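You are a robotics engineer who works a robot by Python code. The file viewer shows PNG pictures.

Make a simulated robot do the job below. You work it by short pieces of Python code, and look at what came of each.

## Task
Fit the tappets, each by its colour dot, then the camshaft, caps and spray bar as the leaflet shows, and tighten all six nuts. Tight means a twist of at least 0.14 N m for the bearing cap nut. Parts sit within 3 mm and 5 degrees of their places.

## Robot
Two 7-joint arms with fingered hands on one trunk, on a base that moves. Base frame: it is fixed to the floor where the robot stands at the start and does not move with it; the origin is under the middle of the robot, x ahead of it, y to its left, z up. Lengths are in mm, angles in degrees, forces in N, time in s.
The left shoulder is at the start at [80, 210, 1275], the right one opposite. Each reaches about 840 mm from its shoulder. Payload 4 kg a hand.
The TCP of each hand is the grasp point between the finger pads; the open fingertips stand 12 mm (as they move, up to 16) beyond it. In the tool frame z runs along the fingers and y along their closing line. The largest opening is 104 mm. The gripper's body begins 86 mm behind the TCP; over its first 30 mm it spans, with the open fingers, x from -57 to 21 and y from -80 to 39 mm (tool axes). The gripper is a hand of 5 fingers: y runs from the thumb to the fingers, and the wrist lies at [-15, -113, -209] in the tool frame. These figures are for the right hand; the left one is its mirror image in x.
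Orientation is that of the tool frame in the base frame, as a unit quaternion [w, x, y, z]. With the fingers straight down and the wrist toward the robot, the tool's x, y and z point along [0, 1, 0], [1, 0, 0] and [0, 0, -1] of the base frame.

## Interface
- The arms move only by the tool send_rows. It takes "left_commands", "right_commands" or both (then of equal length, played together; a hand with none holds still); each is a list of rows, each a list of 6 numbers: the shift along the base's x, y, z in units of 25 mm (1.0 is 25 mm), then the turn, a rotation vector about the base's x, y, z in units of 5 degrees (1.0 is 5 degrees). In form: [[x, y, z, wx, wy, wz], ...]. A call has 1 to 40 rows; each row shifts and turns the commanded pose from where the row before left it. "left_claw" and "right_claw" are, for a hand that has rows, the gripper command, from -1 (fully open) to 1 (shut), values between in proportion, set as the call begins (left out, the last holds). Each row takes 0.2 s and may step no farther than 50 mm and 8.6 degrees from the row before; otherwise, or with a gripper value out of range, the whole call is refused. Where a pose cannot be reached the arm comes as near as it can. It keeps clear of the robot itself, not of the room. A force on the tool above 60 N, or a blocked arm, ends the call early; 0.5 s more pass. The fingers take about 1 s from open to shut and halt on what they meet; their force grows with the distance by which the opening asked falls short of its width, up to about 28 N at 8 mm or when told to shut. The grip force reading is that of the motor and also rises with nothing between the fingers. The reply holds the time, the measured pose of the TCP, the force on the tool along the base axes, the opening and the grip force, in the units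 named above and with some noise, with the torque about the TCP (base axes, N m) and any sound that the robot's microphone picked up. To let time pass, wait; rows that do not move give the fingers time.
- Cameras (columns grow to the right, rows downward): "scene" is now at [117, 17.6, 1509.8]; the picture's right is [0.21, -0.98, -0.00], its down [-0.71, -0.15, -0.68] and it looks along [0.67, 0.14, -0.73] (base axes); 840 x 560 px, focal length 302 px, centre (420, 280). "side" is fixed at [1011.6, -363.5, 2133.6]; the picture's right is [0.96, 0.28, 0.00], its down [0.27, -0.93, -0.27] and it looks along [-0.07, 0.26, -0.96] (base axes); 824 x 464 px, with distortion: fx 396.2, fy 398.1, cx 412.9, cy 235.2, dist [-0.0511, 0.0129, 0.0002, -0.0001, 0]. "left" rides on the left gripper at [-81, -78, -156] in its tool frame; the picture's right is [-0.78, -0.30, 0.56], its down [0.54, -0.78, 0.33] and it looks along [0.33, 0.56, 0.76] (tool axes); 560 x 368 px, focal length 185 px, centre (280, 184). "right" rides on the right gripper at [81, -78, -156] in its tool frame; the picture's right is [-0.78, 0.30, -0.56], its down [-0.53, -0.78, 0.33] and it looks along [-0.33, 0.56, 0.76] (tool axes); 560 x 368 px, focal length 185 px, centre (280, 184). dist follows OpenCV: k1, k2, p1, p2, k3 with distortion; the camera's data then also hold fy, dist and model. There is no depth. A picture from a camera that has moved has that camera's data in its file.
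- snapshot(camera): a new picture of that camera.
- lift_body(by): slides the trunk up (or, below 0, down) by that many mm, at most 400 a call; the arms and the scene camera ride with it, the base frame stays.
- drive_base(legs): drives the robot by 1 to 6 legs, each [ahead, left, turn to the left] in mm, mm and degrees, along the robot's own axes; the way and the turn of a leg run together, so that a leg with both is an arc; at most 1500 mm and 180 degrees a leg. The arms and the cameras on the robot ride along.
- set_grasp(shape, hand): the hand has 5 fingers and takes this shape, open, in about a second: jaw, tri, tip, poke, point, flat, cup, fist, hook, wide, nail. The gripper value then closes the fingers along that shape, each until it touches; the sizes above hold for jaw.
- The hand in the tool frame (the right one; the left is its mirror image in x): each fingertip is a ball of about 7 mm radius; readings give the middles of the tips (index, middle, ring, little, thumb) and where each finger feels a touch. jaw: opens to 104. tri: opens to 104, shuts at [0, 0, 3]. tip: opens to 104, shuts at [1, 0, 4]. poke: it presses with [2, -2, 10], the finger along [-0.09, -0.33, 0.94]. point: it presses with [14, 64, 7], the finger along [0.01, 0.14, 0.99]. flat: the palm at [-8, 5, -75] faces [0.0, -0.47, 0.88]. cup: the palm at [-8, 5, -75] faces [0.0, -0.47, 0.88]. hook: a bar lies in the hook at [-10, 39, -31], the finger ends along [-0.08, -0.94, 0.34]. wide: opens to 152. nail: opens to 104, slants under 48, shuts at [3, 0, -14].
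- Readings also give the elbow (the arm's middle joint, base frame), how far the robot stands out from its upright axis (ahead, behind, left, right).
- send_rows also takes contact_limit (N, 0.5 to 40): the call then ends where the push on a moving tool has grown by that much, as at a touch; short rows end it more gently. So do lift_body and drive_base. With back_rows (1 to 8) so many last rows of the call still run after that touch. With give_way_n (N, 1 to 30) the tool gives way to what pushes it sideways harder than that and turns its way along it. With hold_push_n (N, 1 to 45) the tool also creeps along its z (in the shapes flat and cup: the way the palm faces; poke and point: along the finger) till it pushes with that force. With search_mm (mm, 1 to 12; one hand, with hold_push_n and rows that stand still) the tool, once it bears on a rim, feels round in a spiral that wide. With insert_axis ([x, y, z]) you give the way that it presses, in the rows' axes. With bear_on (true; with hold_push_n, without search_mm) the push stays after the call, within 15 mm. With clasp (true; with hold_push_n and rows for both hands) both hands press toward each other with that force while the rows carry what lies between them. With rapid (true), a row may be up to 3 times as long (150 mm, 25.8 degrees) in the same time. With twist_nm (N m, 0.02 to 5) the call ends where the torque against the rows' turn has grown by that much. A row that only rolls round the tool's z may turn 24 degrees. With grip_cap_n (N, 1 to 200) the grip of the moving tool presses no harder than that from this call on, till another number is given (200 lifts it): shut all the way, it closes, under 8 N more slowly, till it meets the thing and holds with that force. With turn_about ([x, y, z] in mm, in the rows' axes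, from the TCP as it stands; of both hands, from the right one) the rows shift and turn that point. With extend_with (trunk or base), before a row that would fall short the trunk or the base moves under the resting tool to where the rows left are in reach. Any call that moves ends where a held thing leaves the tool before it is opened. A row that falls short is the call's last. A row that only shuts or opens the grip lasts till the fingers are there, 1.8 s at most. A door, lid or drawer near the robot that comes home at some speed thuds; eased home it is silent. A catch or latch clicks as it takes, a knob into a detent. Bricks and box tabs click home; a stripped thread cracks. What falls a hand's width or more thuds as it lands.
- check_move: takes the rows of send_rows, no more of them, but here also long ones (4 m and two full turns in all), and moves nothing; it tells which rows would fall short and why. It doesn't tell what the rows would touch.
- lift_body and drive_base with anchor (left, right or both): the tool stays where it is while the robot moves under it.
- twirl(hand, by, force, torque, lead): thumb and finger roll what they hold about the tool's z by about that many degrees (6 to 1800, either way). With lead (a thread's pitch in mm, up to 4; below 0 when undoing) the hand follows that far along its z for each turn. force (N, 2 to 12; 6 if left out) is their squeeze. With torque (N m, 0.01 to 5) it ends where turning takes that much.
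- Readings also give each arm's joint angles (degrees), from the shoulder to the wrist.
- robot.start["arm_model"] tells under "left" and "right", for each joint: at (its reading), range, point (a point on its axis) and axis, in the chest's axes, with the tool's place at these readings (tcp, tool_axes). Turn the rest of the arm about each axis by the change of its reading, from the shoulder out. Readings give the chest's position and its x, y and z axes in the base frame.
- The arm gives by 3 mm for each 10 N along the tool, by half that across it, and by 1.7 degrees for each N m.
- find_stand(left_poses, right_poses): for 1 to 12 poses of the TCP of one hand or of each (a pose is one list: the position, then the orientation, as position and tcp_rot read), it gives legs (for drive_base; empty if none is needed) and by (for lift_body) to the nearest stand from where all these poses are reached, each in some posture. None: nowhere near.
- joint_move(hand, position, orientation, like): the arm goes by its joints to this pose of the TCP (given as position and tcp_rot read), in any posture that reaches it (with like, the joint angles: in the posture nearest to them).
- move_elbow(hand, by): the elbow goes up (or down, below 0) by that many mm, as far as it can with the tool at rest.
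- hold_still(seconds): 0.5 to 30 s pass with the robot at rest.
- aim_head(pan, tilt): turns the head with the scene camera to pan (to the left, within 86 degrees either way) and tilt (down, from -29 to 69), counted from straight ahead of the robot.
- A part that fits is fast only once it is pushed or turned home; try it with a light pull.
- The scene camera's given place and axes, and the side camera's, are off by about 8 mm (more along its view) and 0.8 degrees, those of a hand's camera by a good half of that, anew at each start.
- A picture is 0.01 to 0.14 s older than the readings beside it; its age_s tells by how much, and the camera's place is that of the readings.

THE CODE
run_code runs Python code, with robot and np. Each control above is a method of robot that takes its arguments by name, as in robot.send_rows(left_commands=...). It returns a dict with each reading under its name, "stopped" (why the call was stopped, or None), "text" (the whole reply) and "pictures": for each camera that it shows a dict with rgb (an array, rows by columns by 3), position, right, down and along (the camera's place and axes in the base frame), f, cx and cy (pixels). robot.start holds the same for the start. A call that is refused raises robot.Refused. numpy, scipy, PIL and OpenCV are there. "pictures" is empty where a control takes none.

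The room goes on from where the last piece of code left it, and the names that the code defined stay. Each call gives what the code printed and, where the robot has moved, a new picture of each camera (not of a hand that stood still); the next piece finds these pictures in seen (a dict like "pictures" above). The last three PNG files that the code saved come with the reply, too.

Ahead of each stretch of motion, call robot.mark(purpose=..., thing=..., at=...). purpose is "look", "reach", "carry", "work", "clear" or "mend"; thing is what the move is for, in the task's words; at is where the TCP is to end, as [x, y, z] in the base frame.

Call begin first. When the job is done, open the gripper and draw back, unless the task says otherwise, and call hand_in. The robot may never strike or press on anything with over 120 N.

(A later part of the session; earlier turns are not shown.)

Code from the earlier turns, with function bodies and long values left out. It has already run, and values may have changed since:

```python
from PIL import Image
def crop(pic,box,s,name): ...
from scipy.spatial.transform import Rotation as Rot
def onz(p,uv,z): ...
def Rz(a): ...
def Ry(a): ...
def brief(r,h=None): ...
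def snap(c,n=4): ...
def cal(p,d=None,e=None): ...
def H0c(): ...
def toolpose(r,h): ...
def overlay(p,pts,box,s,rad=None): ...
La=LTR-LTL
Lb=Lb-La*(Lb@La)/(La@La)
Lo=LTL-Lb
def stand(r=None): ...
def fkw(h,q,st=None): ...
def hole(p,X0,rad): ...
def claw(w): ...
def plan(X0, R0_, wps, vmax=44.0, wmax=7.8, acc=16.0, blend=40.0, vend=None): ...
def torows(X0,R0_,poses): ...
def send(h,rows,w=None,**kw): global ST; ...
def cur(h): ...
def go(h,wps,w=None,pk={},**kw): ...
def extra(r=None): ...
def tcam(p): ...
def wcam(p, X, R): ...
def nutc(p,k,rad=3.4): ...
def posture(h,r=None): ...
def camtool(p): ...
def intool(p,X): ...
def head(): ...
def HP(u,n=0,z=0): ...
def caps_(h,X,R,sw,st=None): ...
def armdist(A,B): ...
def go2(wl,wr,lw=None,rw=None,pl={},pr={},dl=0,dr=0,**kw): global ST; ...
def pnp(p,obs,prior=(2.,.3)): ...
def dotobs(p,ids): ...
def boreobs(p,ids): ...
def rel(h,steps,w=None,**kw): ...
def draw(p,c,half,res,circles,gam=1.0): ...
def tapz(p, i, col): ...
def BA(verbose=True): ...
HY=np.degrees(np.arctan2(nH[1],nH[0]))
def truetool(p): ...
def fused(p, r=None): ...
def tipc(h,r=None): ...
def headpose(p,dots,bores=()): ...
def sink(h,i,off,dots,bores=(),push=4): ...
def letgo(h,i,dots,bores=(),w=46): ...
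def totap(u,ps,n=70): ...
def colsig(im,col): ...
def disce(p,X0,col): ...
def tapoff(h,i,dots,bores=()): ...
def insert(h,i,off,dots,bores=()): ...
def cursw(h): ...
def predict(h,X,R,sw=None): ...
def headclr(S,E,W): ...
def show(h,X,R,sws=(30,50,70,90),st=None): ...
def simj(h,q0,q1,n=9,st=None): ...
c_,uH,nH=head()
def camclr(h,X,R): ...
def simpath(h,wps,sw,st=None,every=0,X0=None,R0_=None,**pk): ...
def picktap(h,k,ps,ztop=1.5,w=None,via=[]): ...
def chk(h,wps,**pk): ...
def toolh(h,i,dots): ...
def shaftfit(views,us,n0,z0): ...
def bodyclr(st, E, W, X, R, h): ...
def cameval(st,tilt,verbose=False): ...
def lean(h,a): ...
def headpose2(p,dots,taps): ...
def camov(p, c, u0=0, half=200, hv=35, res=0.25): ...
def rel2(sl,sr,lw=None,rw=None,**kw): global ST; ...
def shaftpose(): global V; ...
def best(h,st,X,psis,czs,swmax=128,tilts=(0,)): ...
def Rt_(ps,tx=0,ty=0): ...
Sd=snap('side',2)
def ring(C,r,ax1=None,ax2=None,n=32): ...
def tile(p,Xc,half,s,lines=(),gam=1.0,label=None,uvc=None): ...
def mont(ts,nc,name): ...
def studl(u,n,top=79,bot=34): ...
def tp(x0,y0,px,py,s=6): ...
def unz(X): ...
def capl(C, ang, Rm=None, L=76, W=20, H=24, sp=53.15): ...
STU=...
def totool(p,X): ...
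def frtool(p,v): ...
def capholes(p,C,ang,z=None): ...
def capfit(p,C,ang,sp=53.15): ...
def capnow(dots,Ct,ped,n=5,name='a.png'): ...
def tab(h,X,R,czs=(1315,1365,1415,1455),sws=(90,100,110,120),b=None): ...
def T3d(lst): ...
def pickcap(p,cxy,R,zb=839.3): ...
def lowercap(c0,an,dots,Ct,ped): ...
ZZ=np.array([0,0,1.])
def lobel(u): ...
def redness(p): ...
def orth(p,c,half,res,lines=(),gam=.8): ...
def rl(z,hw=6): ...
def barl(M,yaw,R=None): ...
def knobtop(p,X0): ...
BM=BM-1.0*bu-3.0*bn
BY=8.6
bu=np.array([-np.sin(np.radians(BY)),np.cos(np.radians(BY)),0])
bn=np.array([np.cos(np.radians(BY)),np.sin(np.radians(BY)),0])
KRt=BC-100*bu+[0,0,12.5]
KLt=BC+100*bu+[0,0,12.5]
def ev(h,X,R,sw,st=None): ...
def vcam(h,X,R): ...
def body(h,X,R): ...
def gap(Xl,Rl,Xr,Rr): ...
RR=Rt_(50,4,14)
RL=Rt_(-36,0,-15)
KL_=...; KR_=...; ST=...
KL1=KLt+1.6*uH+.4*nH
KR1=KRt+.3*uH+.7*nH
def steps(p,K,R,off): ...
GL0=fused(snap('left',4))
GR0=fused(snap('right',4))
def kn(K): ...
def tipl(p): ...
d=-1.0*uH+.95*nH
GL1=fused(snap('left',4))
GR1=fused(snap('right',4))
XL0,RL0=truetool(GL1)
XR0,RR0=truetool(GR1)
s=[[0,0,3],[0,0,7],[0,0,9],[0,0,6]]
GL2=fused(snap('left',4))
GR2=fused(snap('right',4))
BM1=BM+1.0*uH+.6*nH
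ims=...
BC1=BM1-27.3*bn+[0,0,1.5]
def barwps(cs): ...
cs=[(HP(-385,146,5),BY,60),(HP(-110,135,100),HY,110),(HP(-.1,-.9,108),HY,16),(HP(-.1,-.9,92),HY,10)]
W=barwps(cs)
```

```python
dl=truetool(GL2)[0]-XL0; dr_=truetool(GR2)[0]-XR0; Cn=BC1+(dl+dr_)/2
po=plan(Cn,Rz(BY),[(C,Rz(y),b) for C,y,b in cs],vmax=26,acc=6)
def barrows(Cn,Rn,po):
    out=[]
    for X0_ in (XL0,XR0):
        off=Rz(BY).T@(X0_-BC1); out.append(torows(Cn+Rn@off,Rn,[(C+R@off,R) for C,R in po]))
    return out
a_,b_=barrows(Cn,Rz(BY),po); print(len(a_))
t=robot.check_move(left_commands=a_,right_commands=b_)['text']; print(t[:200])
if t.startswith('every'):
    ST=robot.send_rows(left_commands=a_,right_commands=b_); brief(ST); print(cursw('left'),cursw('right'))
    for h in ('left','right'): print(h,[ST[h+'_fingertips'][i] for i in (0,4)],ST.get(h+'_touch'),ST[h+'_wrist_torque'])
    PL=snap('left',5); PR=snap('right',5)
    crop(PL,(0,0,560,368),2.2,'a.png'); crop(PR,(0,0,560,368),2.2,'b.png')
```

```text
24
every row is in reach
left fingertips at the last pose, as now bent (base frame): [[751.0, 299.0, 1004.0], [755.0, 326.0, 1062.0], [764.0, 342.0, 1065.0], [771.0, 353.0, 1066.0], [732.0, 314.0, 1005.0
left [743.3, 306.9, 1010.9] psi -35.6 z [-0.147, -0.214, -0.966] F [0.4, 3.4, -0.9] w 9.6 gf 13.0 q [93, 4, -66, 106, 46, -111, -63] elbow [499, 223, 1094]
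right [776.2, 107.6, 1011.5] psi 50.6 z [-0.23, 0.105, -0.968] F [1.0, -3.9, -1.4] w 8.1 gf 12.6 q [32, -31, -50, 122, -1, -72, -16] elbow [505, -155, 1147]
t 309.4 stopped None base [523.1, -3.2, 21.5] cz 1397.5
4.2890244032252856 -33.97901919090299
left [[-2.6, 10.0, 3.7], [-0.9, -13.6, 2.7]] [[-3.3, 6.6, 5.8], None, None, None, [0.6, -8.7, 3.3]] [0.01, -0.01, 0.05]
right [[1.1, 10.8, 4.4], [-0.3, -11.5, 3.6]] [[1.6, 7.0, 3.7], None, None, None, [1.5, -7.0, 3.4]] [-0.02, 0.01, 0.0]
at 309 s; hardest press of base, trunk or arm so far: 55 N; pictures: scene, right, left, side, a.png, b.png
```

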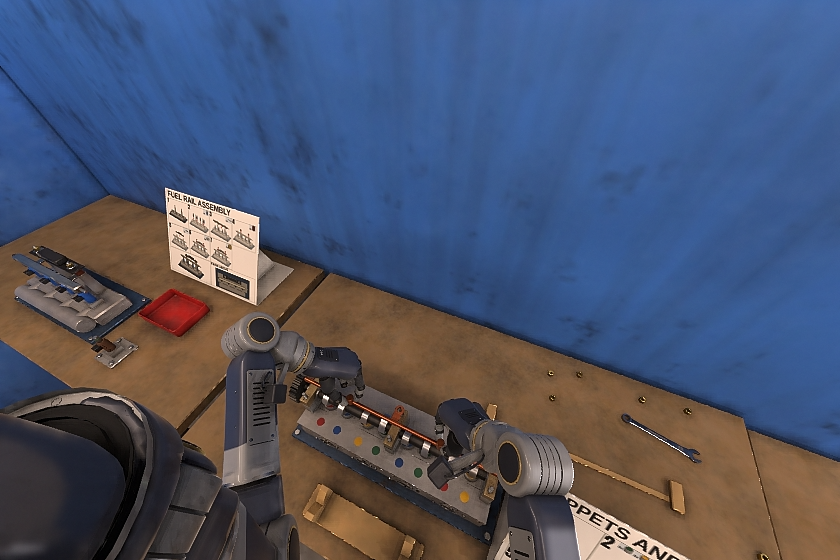

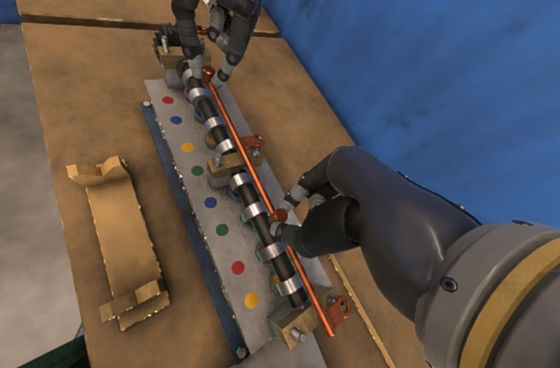

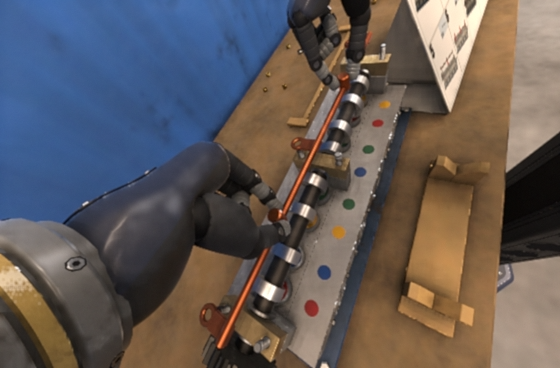

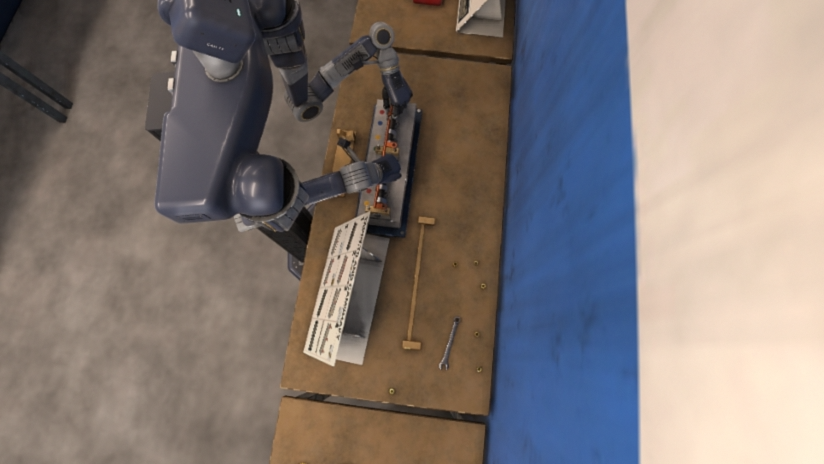

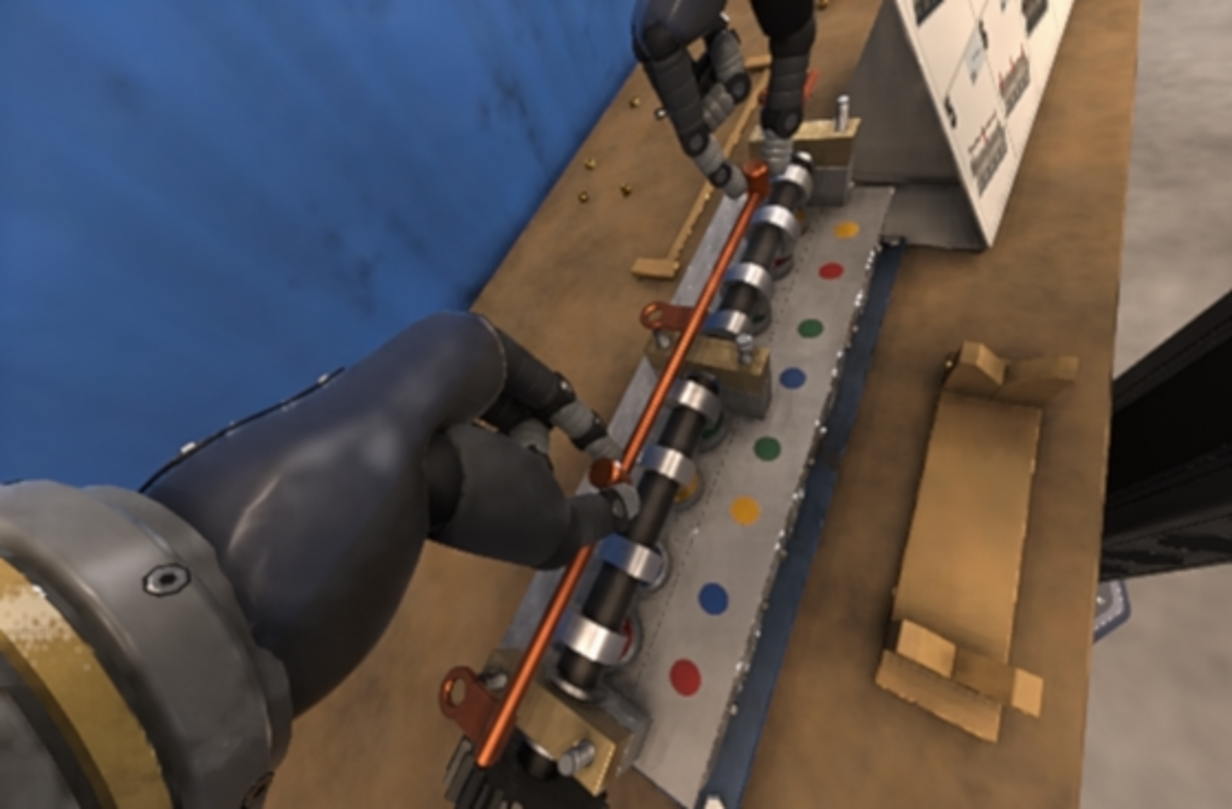

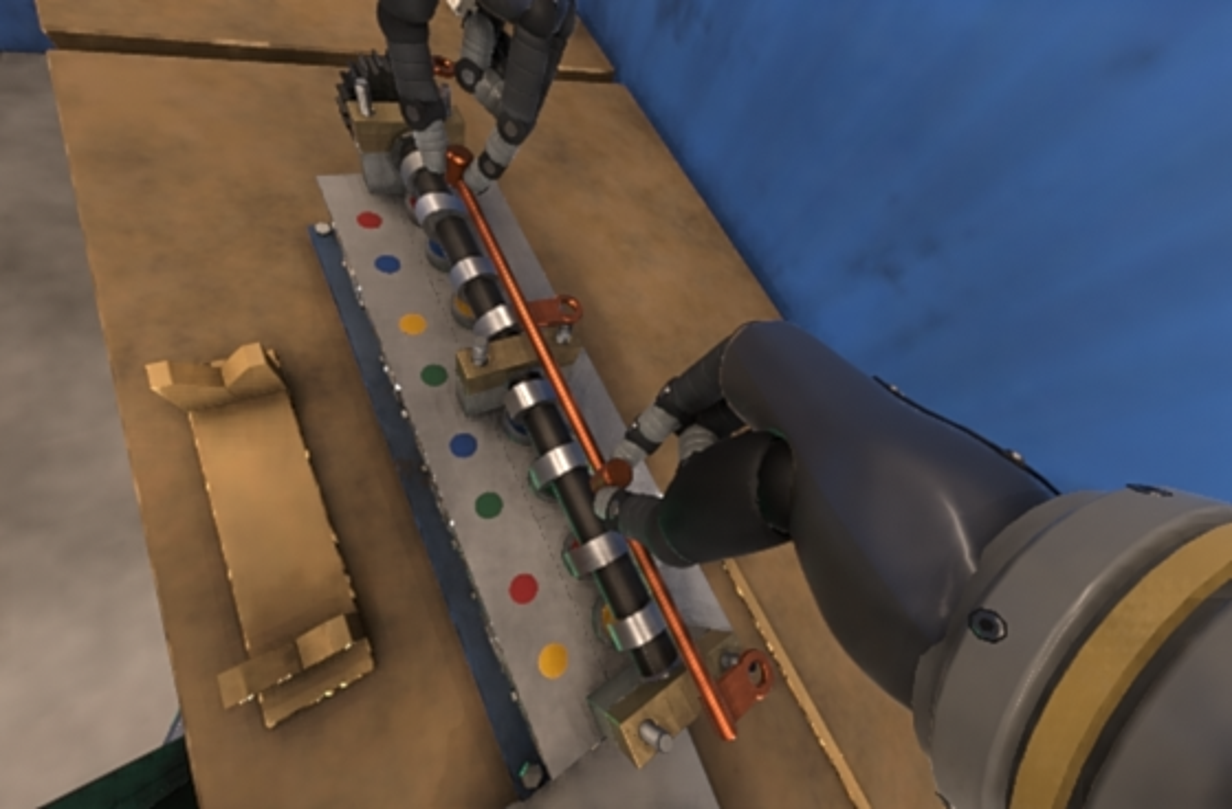

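```python
Sd2=snap('side',5); Sx2=snap('scene',4)
a=np.array(Image.fromarray(Sd['rgb']).crop((285,195,415,395)).resize((650,1000),Image.BICUBIC)); b=np.array(Image.fromarray(Sd2['rgb']).crop((285,195,415,395)).resize((650,1000),Image.BICUBIC))
Image.fromarray(np.hstack([a,b])).save('a.png')
print(headpose(PL,range(8)),headpose(PR,range(8)))
Sx2['eps']=np.zeros(6); print(pnp(Sx2,dotobs(Sx2,[0,1,2,3,4,5]),(3,.5)))
print(ST['text'][-900:])
```

```text
(array([ 0.22,  0.56,  0.6 , -0.01,  0.03,  0.02]), 0.1) (array([ 0.25,  1.03, -0.18, -0.09,  0.02,  0.03]), 0.07)
(array([-0.3 , -0.09,  0.1 , -0.02,  0.07,  0.02]), 0.05)
4]
right_wrist_torque: [-0.02, 0.01, 0.0]
right_grip_width: 8.1
right_gripper_force: 12.6
right_shape: tip
right_fingertips: [[1.1, 10.8, 4.4], [-9.2, -1.6, -59.1], [-24.5, -3.5, -66.4], [-36.9, -6.2, -70.4], [-0.3, -11.5, 3.6]]
right_touch: [[1.6, 7.0, 3.7], -, -, -, [1.5, -7.0, 3.4]]
right_joint angles: [32.2, -31.1, -50.5, 121.9, -1.2, -72.4, -16.2]
right_elbow: [505.3, -154.8, 1147.0]
left joints allow a turn about the tool's z of: [160.0, -80.0]
right joints allow a turn about the tool's z of: [0.0, -230.0]
the right forearm leant on something, up to 55 N
trunk travel left (down, up): [-771.0, 69.0]
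robot x, y, heading: [523.1, -3.2, 21.5]
stands out: [400.0, 270.0, 398.0, 299.0]
chest position: [523.2, -3.1, 1397.5]
chest axes: [[0.9317, 0.3633, -0.0007], [-0.3633, 0.9317, -0.0002], [0.0006, 0.0004, 1.0]]
head pan, tilt: [11.9, 46.7]
hardest press of base, trunk or arm so far: 55 N
at 309 s; hardest press of base, trunk or arm so far: 55 N; pictures: a.png
```

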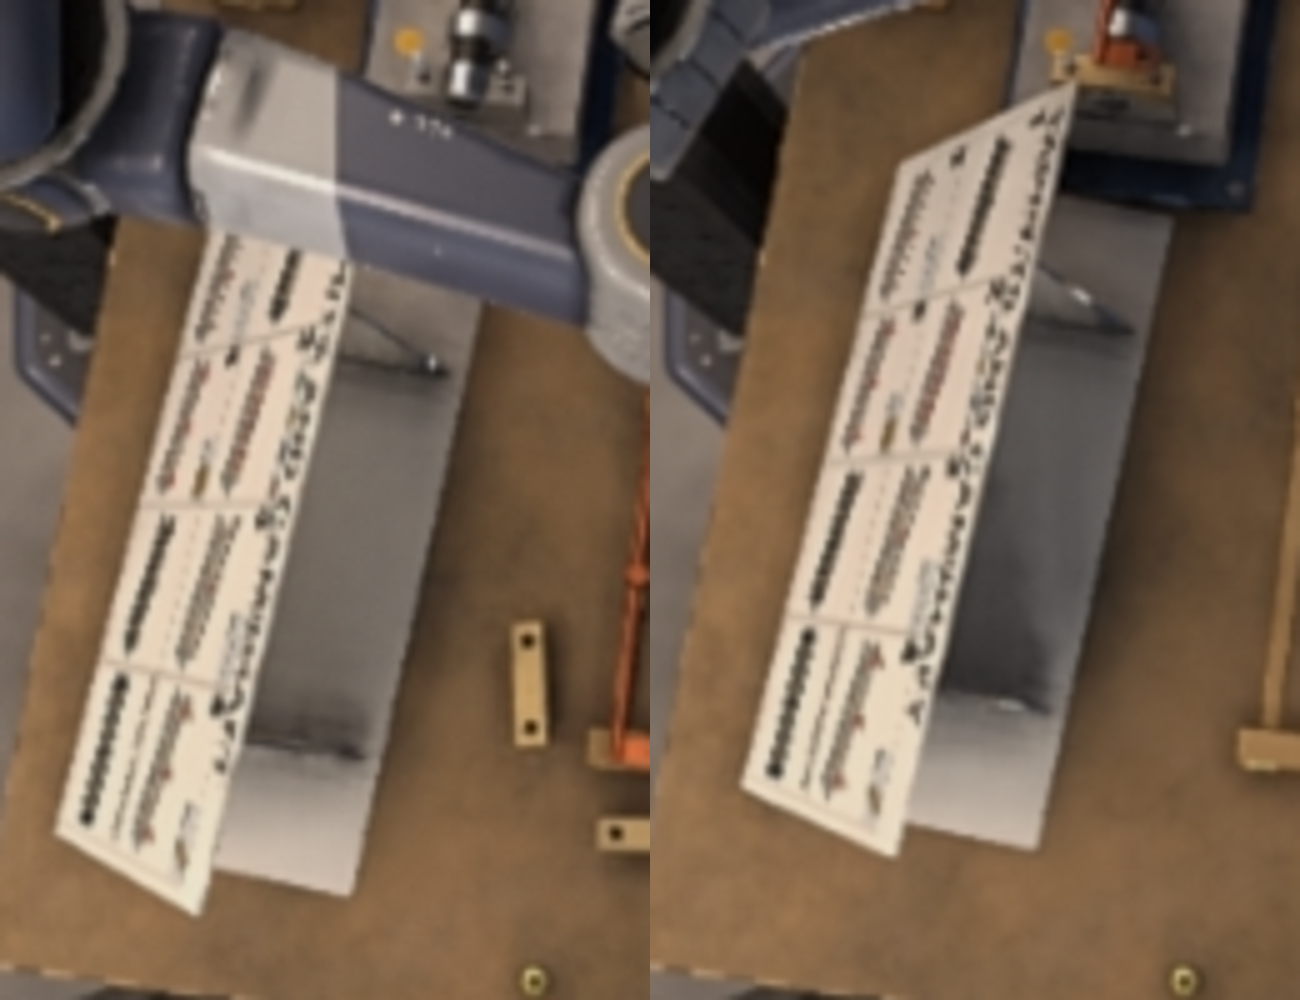

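```python
for nm,uv0,uv1,z in (('front right',(56,830),(91,785),821),('rear right',(352,896),(386,850),821),('top right',(199,916),(246,858),1092)):
    f=lambda uv:(285+(uv[0]+.5)/5-.5,195+(uv[1]+.5)/5-.5)
    A_,B_=onz(cal(Sd),f(uv0),z),onz(cal(Sd2),f(uv1),z); print(nm,np.round(A_),np.round(B_-A_,1),round(np.linalg.norm(B_-A_),1))
def barguess(PL,PR):
    XL,RL_=truetool(PL); XR,RR_=truetool(PR)
    kl=XL+RL_@(RL0.T@(BC1+100*bu-XL0)); kr=XR+RR_@(RR0.T@(BC1-100*bu-XR0))
    u_=(kl-kr)/np.linalg.norm(kl-kr); n_=np.cross(u_,ZZ); n_/=np.linalg.norm(n_); z_=np.cross(n_,u_)
    print('knob gap',round(np.linalg.norm(kl-kr),1))
    return (kl+kr)/2+27.3*n_-1.5*z_,np.stack([n_,u_,z_],1)
def tabl(M,R):
    n_,u_,z_=R.T; L=[]
    for k in (-1,0,1):
        H_=M+k*208.6*u_; L+=[ring(H_,9.3,u_,n_),ring(H_,5,u_,n_)]+[np.array([H_+s*8*u_-5*n_,H_+s*8*u_-23*n_]) for s in (-1,1)]
    C=M-27.3*n_+1.5*z_
    return L+[(np.array([C-217*u_,C+217*u_]),(255,0,255))]
M_,RB_=barguess(PL,PR); print([unz(M_+k*208.6*RB_[:,1]) for k in (1,0,-1)])
def barview(PL,PR,M_,RB_,name='a.png'):
    S_=[(ring(STU[k],4),(255,255,0)) for k in ('Lr','Mr','Rr')]
    mont([orth(p,M_+k*208.6*RB_[:,1]-8*RB_[:,0],21,0.0625,tabl(M_,RB_)+S_,.65) for p,k in ((PL,1),(PL,0),(PR,0),(PR,-1))],2,name)
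barview(PL,PR,M_,RB_)
```

```text
front right [ 672. -508.  821.] [11.9 32.2  0. ] 34.4
rear right [ 864. -492.  821.] [12.  32.3  0. ] 34.4
top right [ 825. -496. 1092.] [13.5 32.7  0. ] 35.4
knob gap 200.4
[array([208.91,  25.67,  92.75]), array([ 0.31, 25.98, 92.03]), array([-208.28,   26.28,   91.3 ])]
at 309 s; hardest press of base, trunk or arm so far: 55 N; pictures: a.png
```

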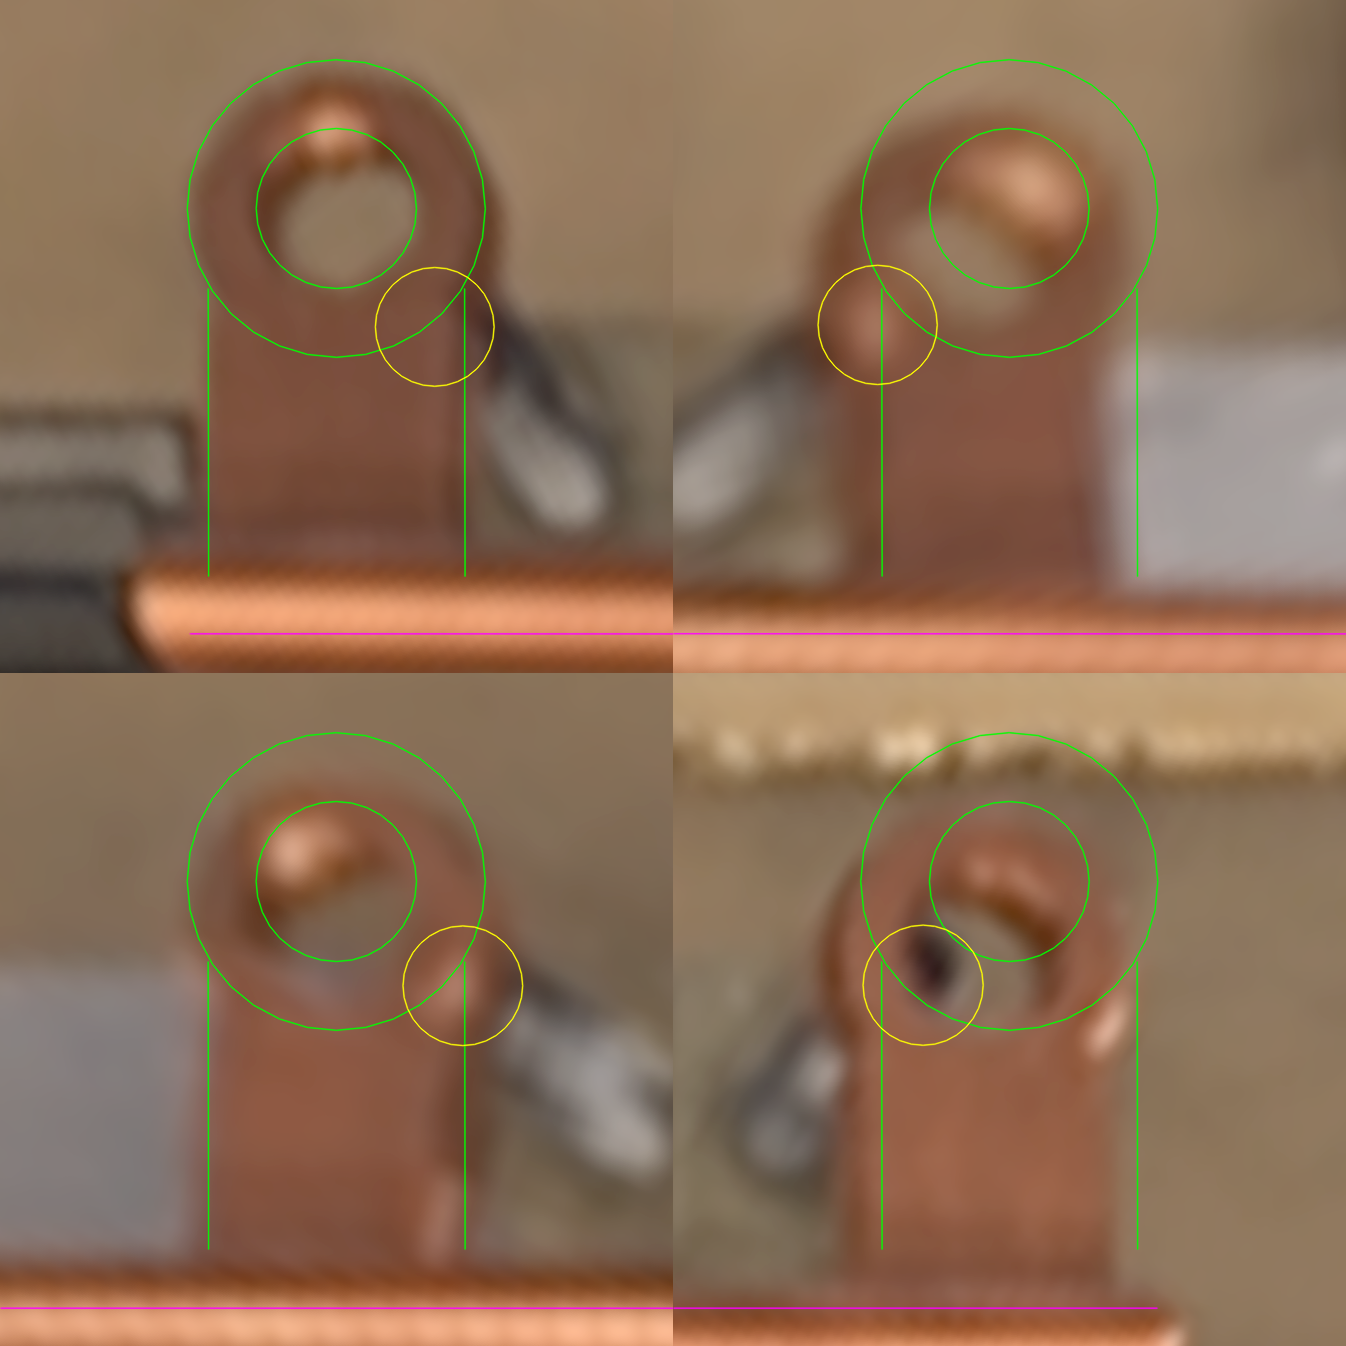

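```python
sl=[[*(-.3*uH+1.6*nH)[:2],-3.5],[0,0,-4.0]]; sr=[[*(-1.9*uH+3.3*nH)[:2],-3],[0,0,-3.7]]
f=lambda S:[[*(np.array(s,float)[:3]/25),0,0,0] for s in S]
r_=robot.check_move(left_commands=f(sl+[[0,0,-22]]),right_commands=f(sr+[[0,0,-22]])); print(r_['text'][:1500]); print(r_.keys())
```

```text
every row is in reach
left fingertips at the last pose, as now bent (base frame): [[752.0, 298.0, 975.0], [757.0, 326.0, 1033.0], [766.0, 342.0, 1035.0], [773.0, 353.0, 1037.0], [733.0, 313.0, 975.0]]
right fingertips at the last pose, as now bent (base frame): [[786.0, 115.0, 976.0], [799.0, 92.0, 1036.0], [811.0, 80.0, 1039.0], [820.0, 71.0, 1040.0], [772.0, 97.0, 978.0]]
dict_keys(['stopped', 'text', 'every row is in reach', 'left fingertips at the last pose, as now bent (base frame)', 'right fingertips at the last pose, as now bent (base frame)', 'pictures'])
at 309 s; hardest press of base, trunk or arm so far: 55 N; pictures: scene, side
```

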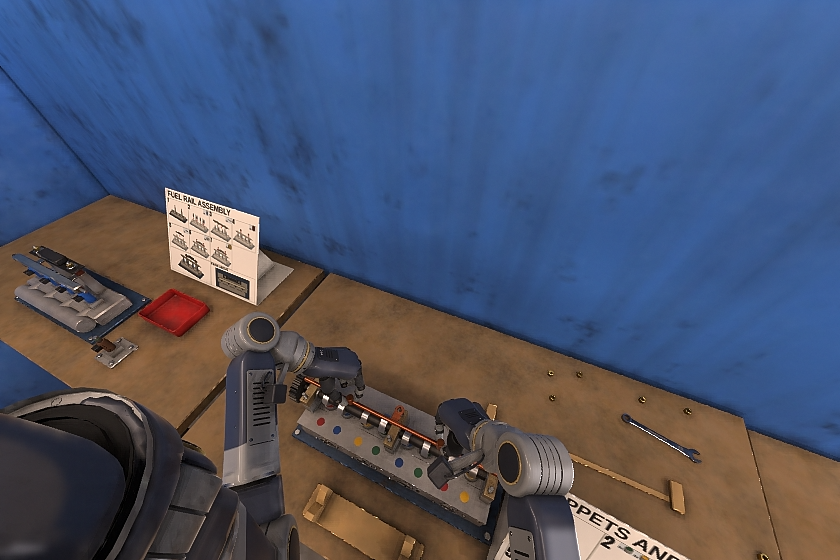

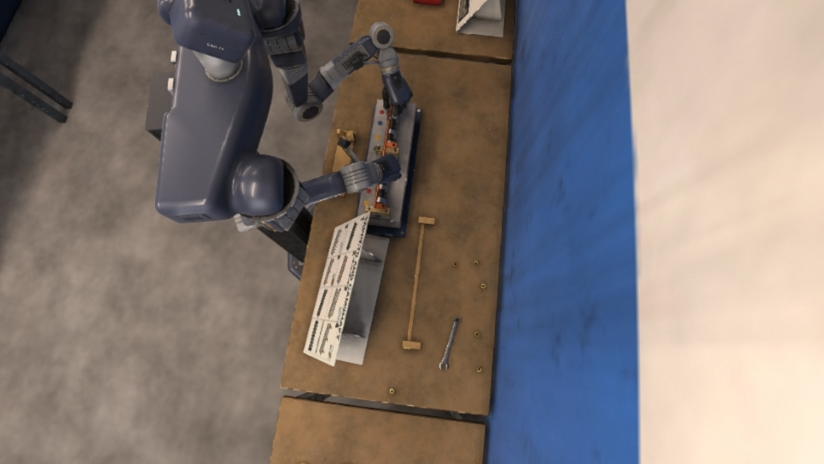

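```python
Lo0=Lo.copy(); Lo=Lo0+np.array([12.5,32.5,0]); print(Lo,La,Lb)
X,R=cur('right'); print(posture('right')); show('right',X-[0,0,30],R,(-50,-34,-20,0,20,40,60,80,100))
rel2(sl,sr); brief(ST); print(cursw('left'),cursw('right'))
for h in ('left','right'): print(h,[ST[h+'_fingertips'][i] for i in (0,4)],ST.get(h+'_touch'),ST[h+'_wrist_torque'])
def rigid(M_,RB_,pl0,pr0,pl1,pr1):
    # move the bar with the two hands
    kl,kr=[frtool(p1,totool(p0,M_-27.3*RB_[:,0]+k*100*RB_[:,1]+9*RB_[:,2])) for p0,p1,k in ((pl0,pl1,1),(pr0,pr1,-1))]
    u_=(kl-kr)/np.linalg.norm(kl-kr); n_=RB_[:,0]-u_*(u_@RB_[:,0]); n_/=np.linalg.norm(n_); z_=np.cross(n_,u_)
    return (kl+kr)/2+27.3*n_-9*z_,np.stack([n_,u_,z_],1)
def barfrom(hl,hm,hr,roll=0):
    a,m,b=HP(*hl),HP(*hm),HP(*hr); u_=(a-b)/np.linalg.norm(a-b); n_=np.cross(u_,ZZ); n_/=np.linalg.norm(n_); z_=np.cross(n_,u_)
    return (a+m+b)/3,np.stack([n_,u_,z_],1)@Ry(roll)
M1,RB1=barfrom((209.7,25.9,91.5),(1.1,23.7,90.6),(-207.5,22.3,89.8),3)
PL2=snap('left',5); PR2=snap('right',5); print(headpose(PL2,range(8)),headpose(PR2,range(8)))
M2,RB2=rigid(M1,RB1,PL,PR,PL2,PR2); print([unz(M2+k*208.6*RB2[:,1]) for k in (1,0,-1)]); barview(PL2,PR2,M2,RB2)
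```

```text
[647.56657245 -60.39632882 833.10471502] [ 3.85207678e+01 -4.19698133e+02 -2.85747947e-01] [152.01070571  13.77536082 259.23502863]
('sw -34 arm 82 hand 53', array([ 774.91869046,  108.34662988, 1010.00963639]))
   sw -50 [-135   41  130  117   -1  -67  -33] E [ 477 -101 1179] arm 56 hand 37 head 141 marg -28
   sw -34 [-151   31  134  117    2  -67  -18] E [ 506 -161 1147] arm 56 hand 37 head 140 marg -44
   sw -20 [-171   23  145  117    4  -66   -5] E [ 546 -209 1127] arm 55 hand 37 head 139 marg -64
   sw 0 [141  18 180 117   6 -65  14] E [ 619 -265 1117] arm 50 hand 37 head 137 marg -34
   sw 20 [  93   23 -145  117    8  -63   33] E [ 704 -300 1127] arm 45 hand 37 head 139 marg 2
   sw 40 [  67   35 -132  117   10  -60   52] E [ 791 -309 1158] arm 15 hand 37 head 141 marg 15
   sw 60 [  50   48 -130  117   10  -57   72] E [ 869 -292 1204] arm 48 hand 37 head 141 marg 17
   sw 80 [  36   61 -132  117    9  -54   92] E [ 929 -251 1262] arm 53 hand 37 head 141 marg 15
   sw 100 [  23   73 -137  117    6  -52  113] E [ 964 -190 1323] arm 56 hand 37 head 141 marg 10
left [744.5, 306.0, 1001.2] psi -35.7 z [-0.148, -0.216, -0.965] F [0.7, -2.0, -0.8] w 9.3 gf 13.1 q [94, 3, -66, 105, 45, -110, -65] elbow [500, 220, 1098]
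right [779.9, 105.8, 1002.4] psi 50.6 z [-0.229, 0.106, -0.967] F [-1.0, 2.1, -0.7] w 8.1 gf 12.8 q [32, -31, -49, 121, 0, -71, -18] elbow [508, -157, 1147]
t 310.1 stopped None base [523.1, -3.2, 21.5] cz 1397.5
3.444196655214494 -33.53304732782567
left [[-1.4, 11.1, 4.7], [-1.8, -12.7, 2.8]] [[-2.1, 6.6, 5.2], None, None, None, [-0.8, -7.6, 2.7]] [-0.03, -0.02, 0.06]
right [[1.1, 10.8, 4.4], [1.1, -12.0, 2.6]] [[1.5, 7.2, 4.2], None, None, None, [2.3, -7.1, 3.2]] [0.01, 0.06, -0.03]
(array([-0.52,  0.47,  0.48,  0.03, -0.03,  0.08]), 0.1) (array([ 0.69, -0.14, -0.23,  0.08,  0.04, -0.  ]), 0.07)
[array([208.54,  25.93,  82.16]), array([-6.000e-02,  2.645e+01,  8.188e+01]), array([-208.66,   26.98,   81.59])]
at 310 s; hardest press of base, trunk or arm so far: 55 N; pictures: scene, right, left, side, a.png
```

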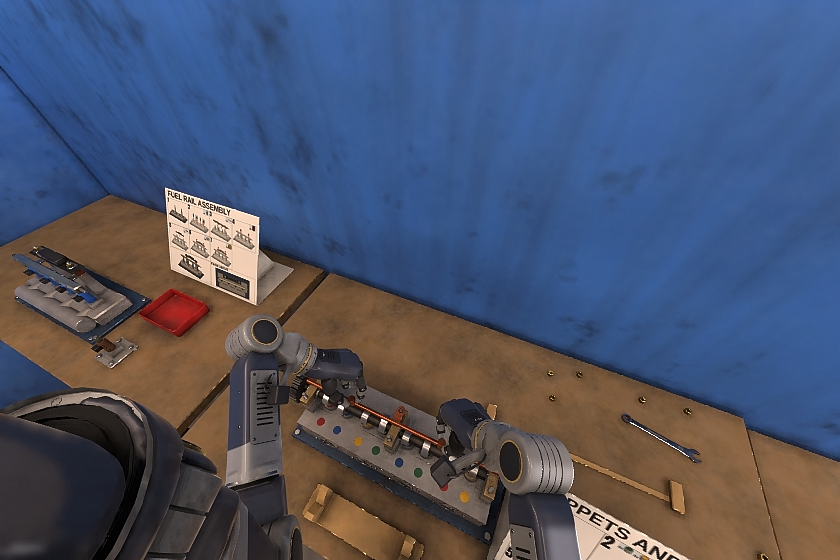

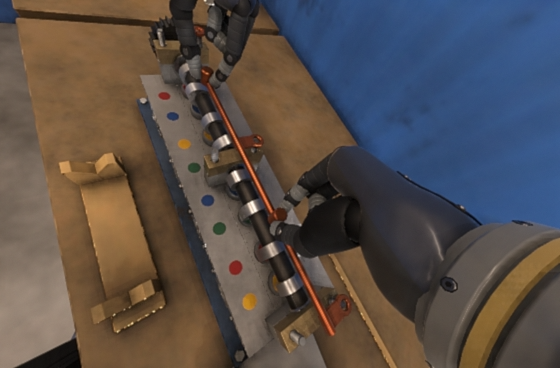

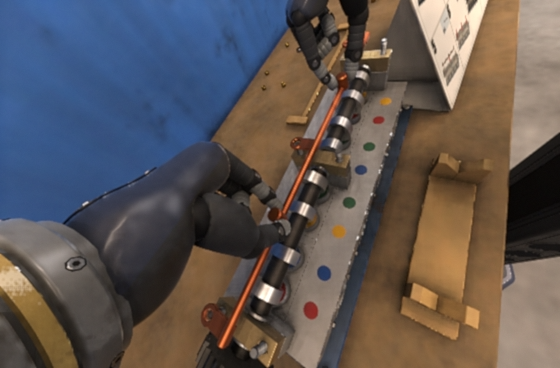

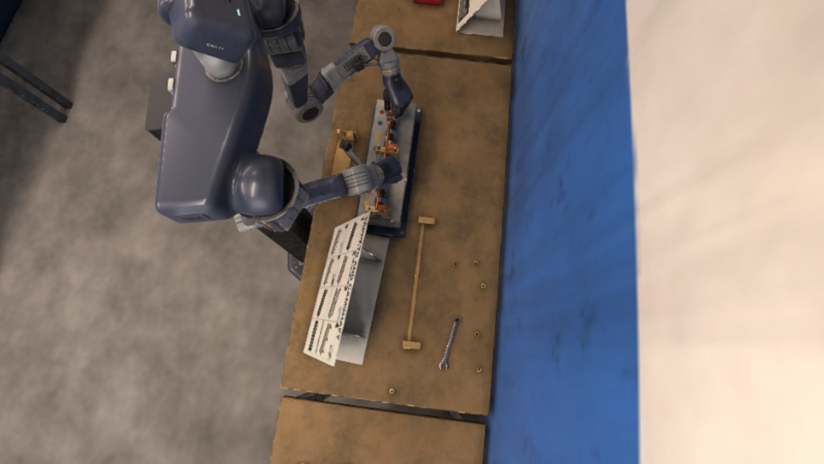

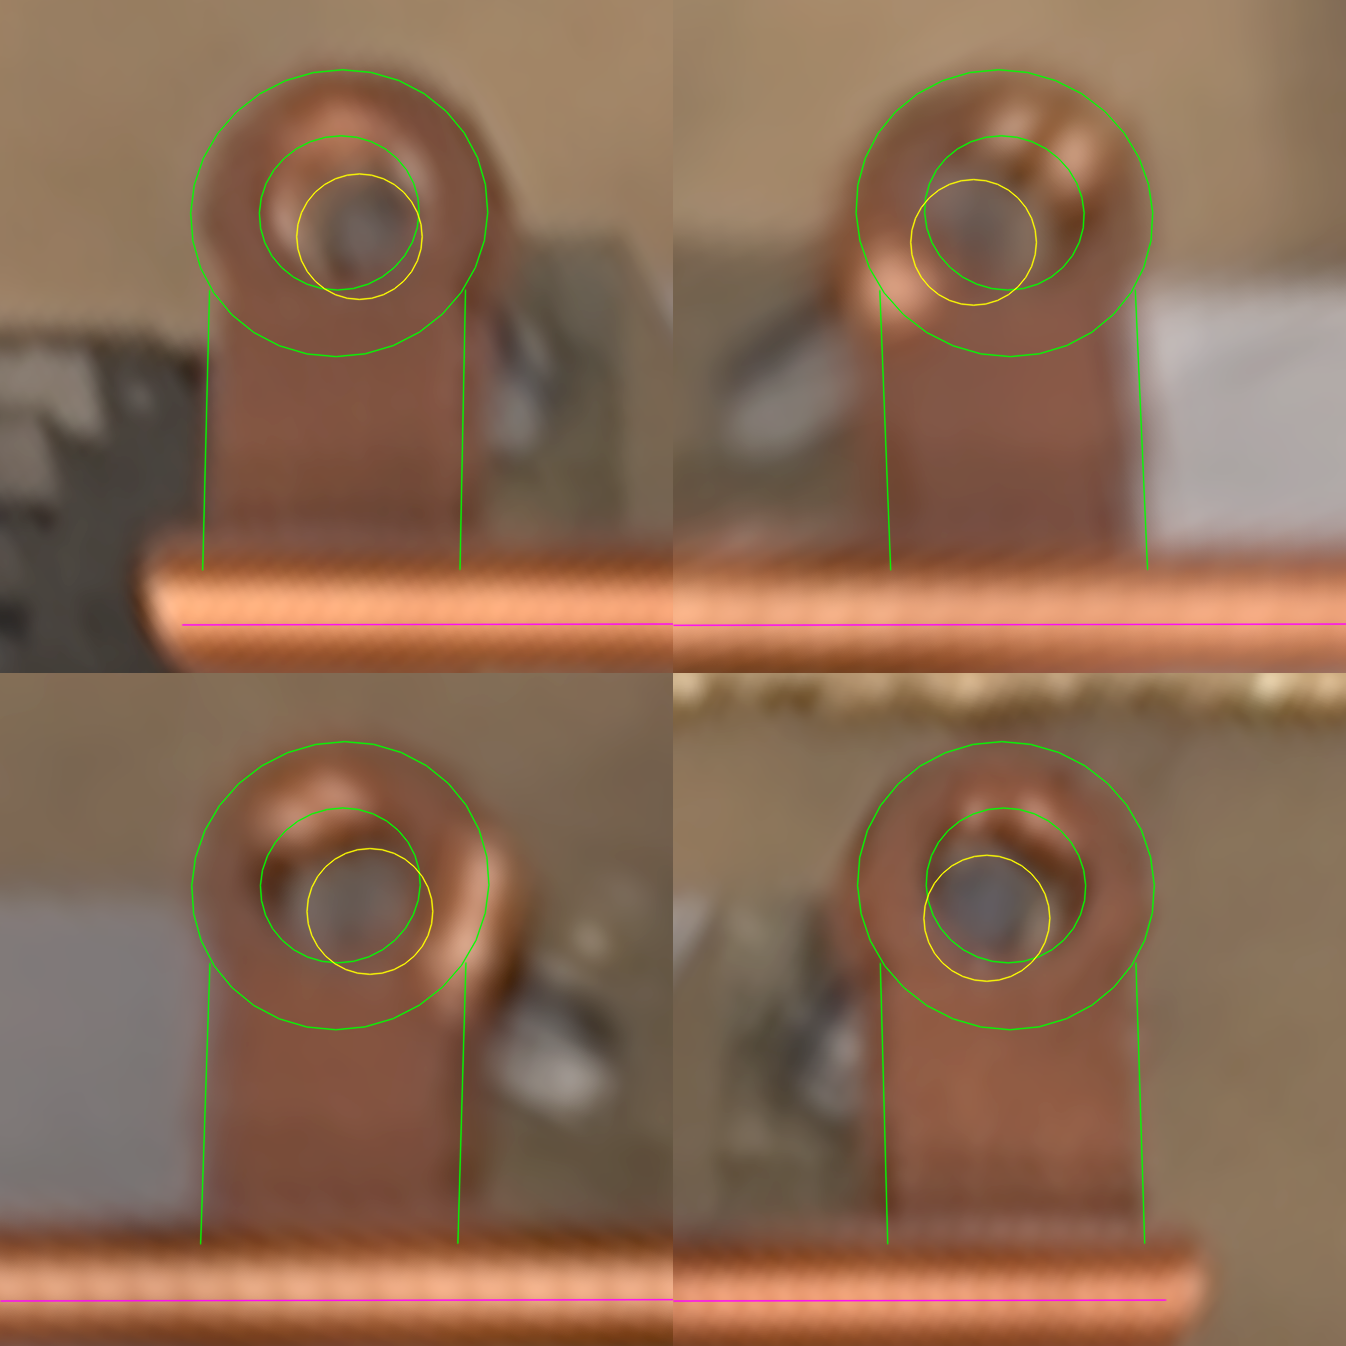

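```python
dl=.2*nH-.25*uH; dr_=-.3*nH+.25*uH
rel2([[dl[0],dl[1],-1.5]]+[[0,0,-2.5]]*2+[[0,0,-3.5]]*3+[[0,0,-2]]*4,[[dr_[0],dr_[1],-1.3]]+[[0,0,-2.5]]*2+[[0,0,-3.5]]*3+[[0,0,-2]]*4,contact_limit=3.5); brief(ST); print(cursw('left'),cursw('right'))
for h in ('left','right'): print(h,[ST[h+'_fingertips'][i] for i in (0,4)],ST.get(h+'_touch'),ST[h+'_wrist_torque'])
PL3=snap('left',5); PR3=snap('right',5); print(headpose(PL3,range(8)),headpose(PR3,range(8)))
M3,RB3=rigid(M2,RB2,PL2,PR2,PL3,PR3); print([unz(M3+k*208.6*RB3[:,1]) for k in (1,0,-1)])
S_=[(ring(STU[k],4),(255,255,0)) for k in ('Lr','Mr','Rr')]
mont([tile(p,M3+k*208.6*RB3[:,1]-10*nH,37,9,tabl(M3,RB3)+S_,.65) for p,k in ((PL3,1),(PL3,0),(PR3,0),(PR3,-1))],2,'a.png')
```

```text
left [745.5, 305.1, 979.8] psi -35.7 z [-0.148, -0.216, -0.965] F [0.1, -0.4, 0.3] w 9.1 gf 13.7 q [94, 0, -65, 102, 41, -109, -70] elbow [508, 205, 1097]
right [779.1, 106.1, 982.7] psi 50.6 z [-0.228, 0.106, -0.968] F [2.0, 1.3, 0.0] w 8.1 gf 13.3 q [31, -32, -46, 118, 2, -67, -19] elbow [504, -154, 1145]
t 312.7 stopped stopped in row 10 (left hand): the force on the tool changed by as much as was asked; the commanded pose now lies on the row's line, as far along as the tool got base [523.1, -3.2, 21.5] cz 1397.5
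0.031131943093815426 -34.950952847610345
left [[-2.8, 9.9, 4.6], [-1.7, -14.6, 3.1]] [[-2.7, 7.5, 6.5], None, None, None, [-1.1, -9.4, 3.5]] [0.0, -0.04, 0.05]
right [[1.1, 10.8, 4.4], [1.1, -12.0, 2.6]] [[1.7, 8.0, 4.6], None, None, None, [2.6, -7.7, 2.8]] [0.0, 0.01, -0.01]
(array([-0.18,  0.43,  0.22,  0.04,  0.01,  0.02]), 0.07) (array([ 0.83, -0.05, -0.9 ,  0.01,  0.05,  0.01]), 0.07)
[array([208.56,  27.38,  60.83]), array([-3.000e-02,  2.626e+01,  6.118e+01]), array([-208.63,   25.13,   61.54])]
at 313 s; hardest press of base, trunk or arm so far: 55 N; pictures: scene, right, left, side, a.png
```

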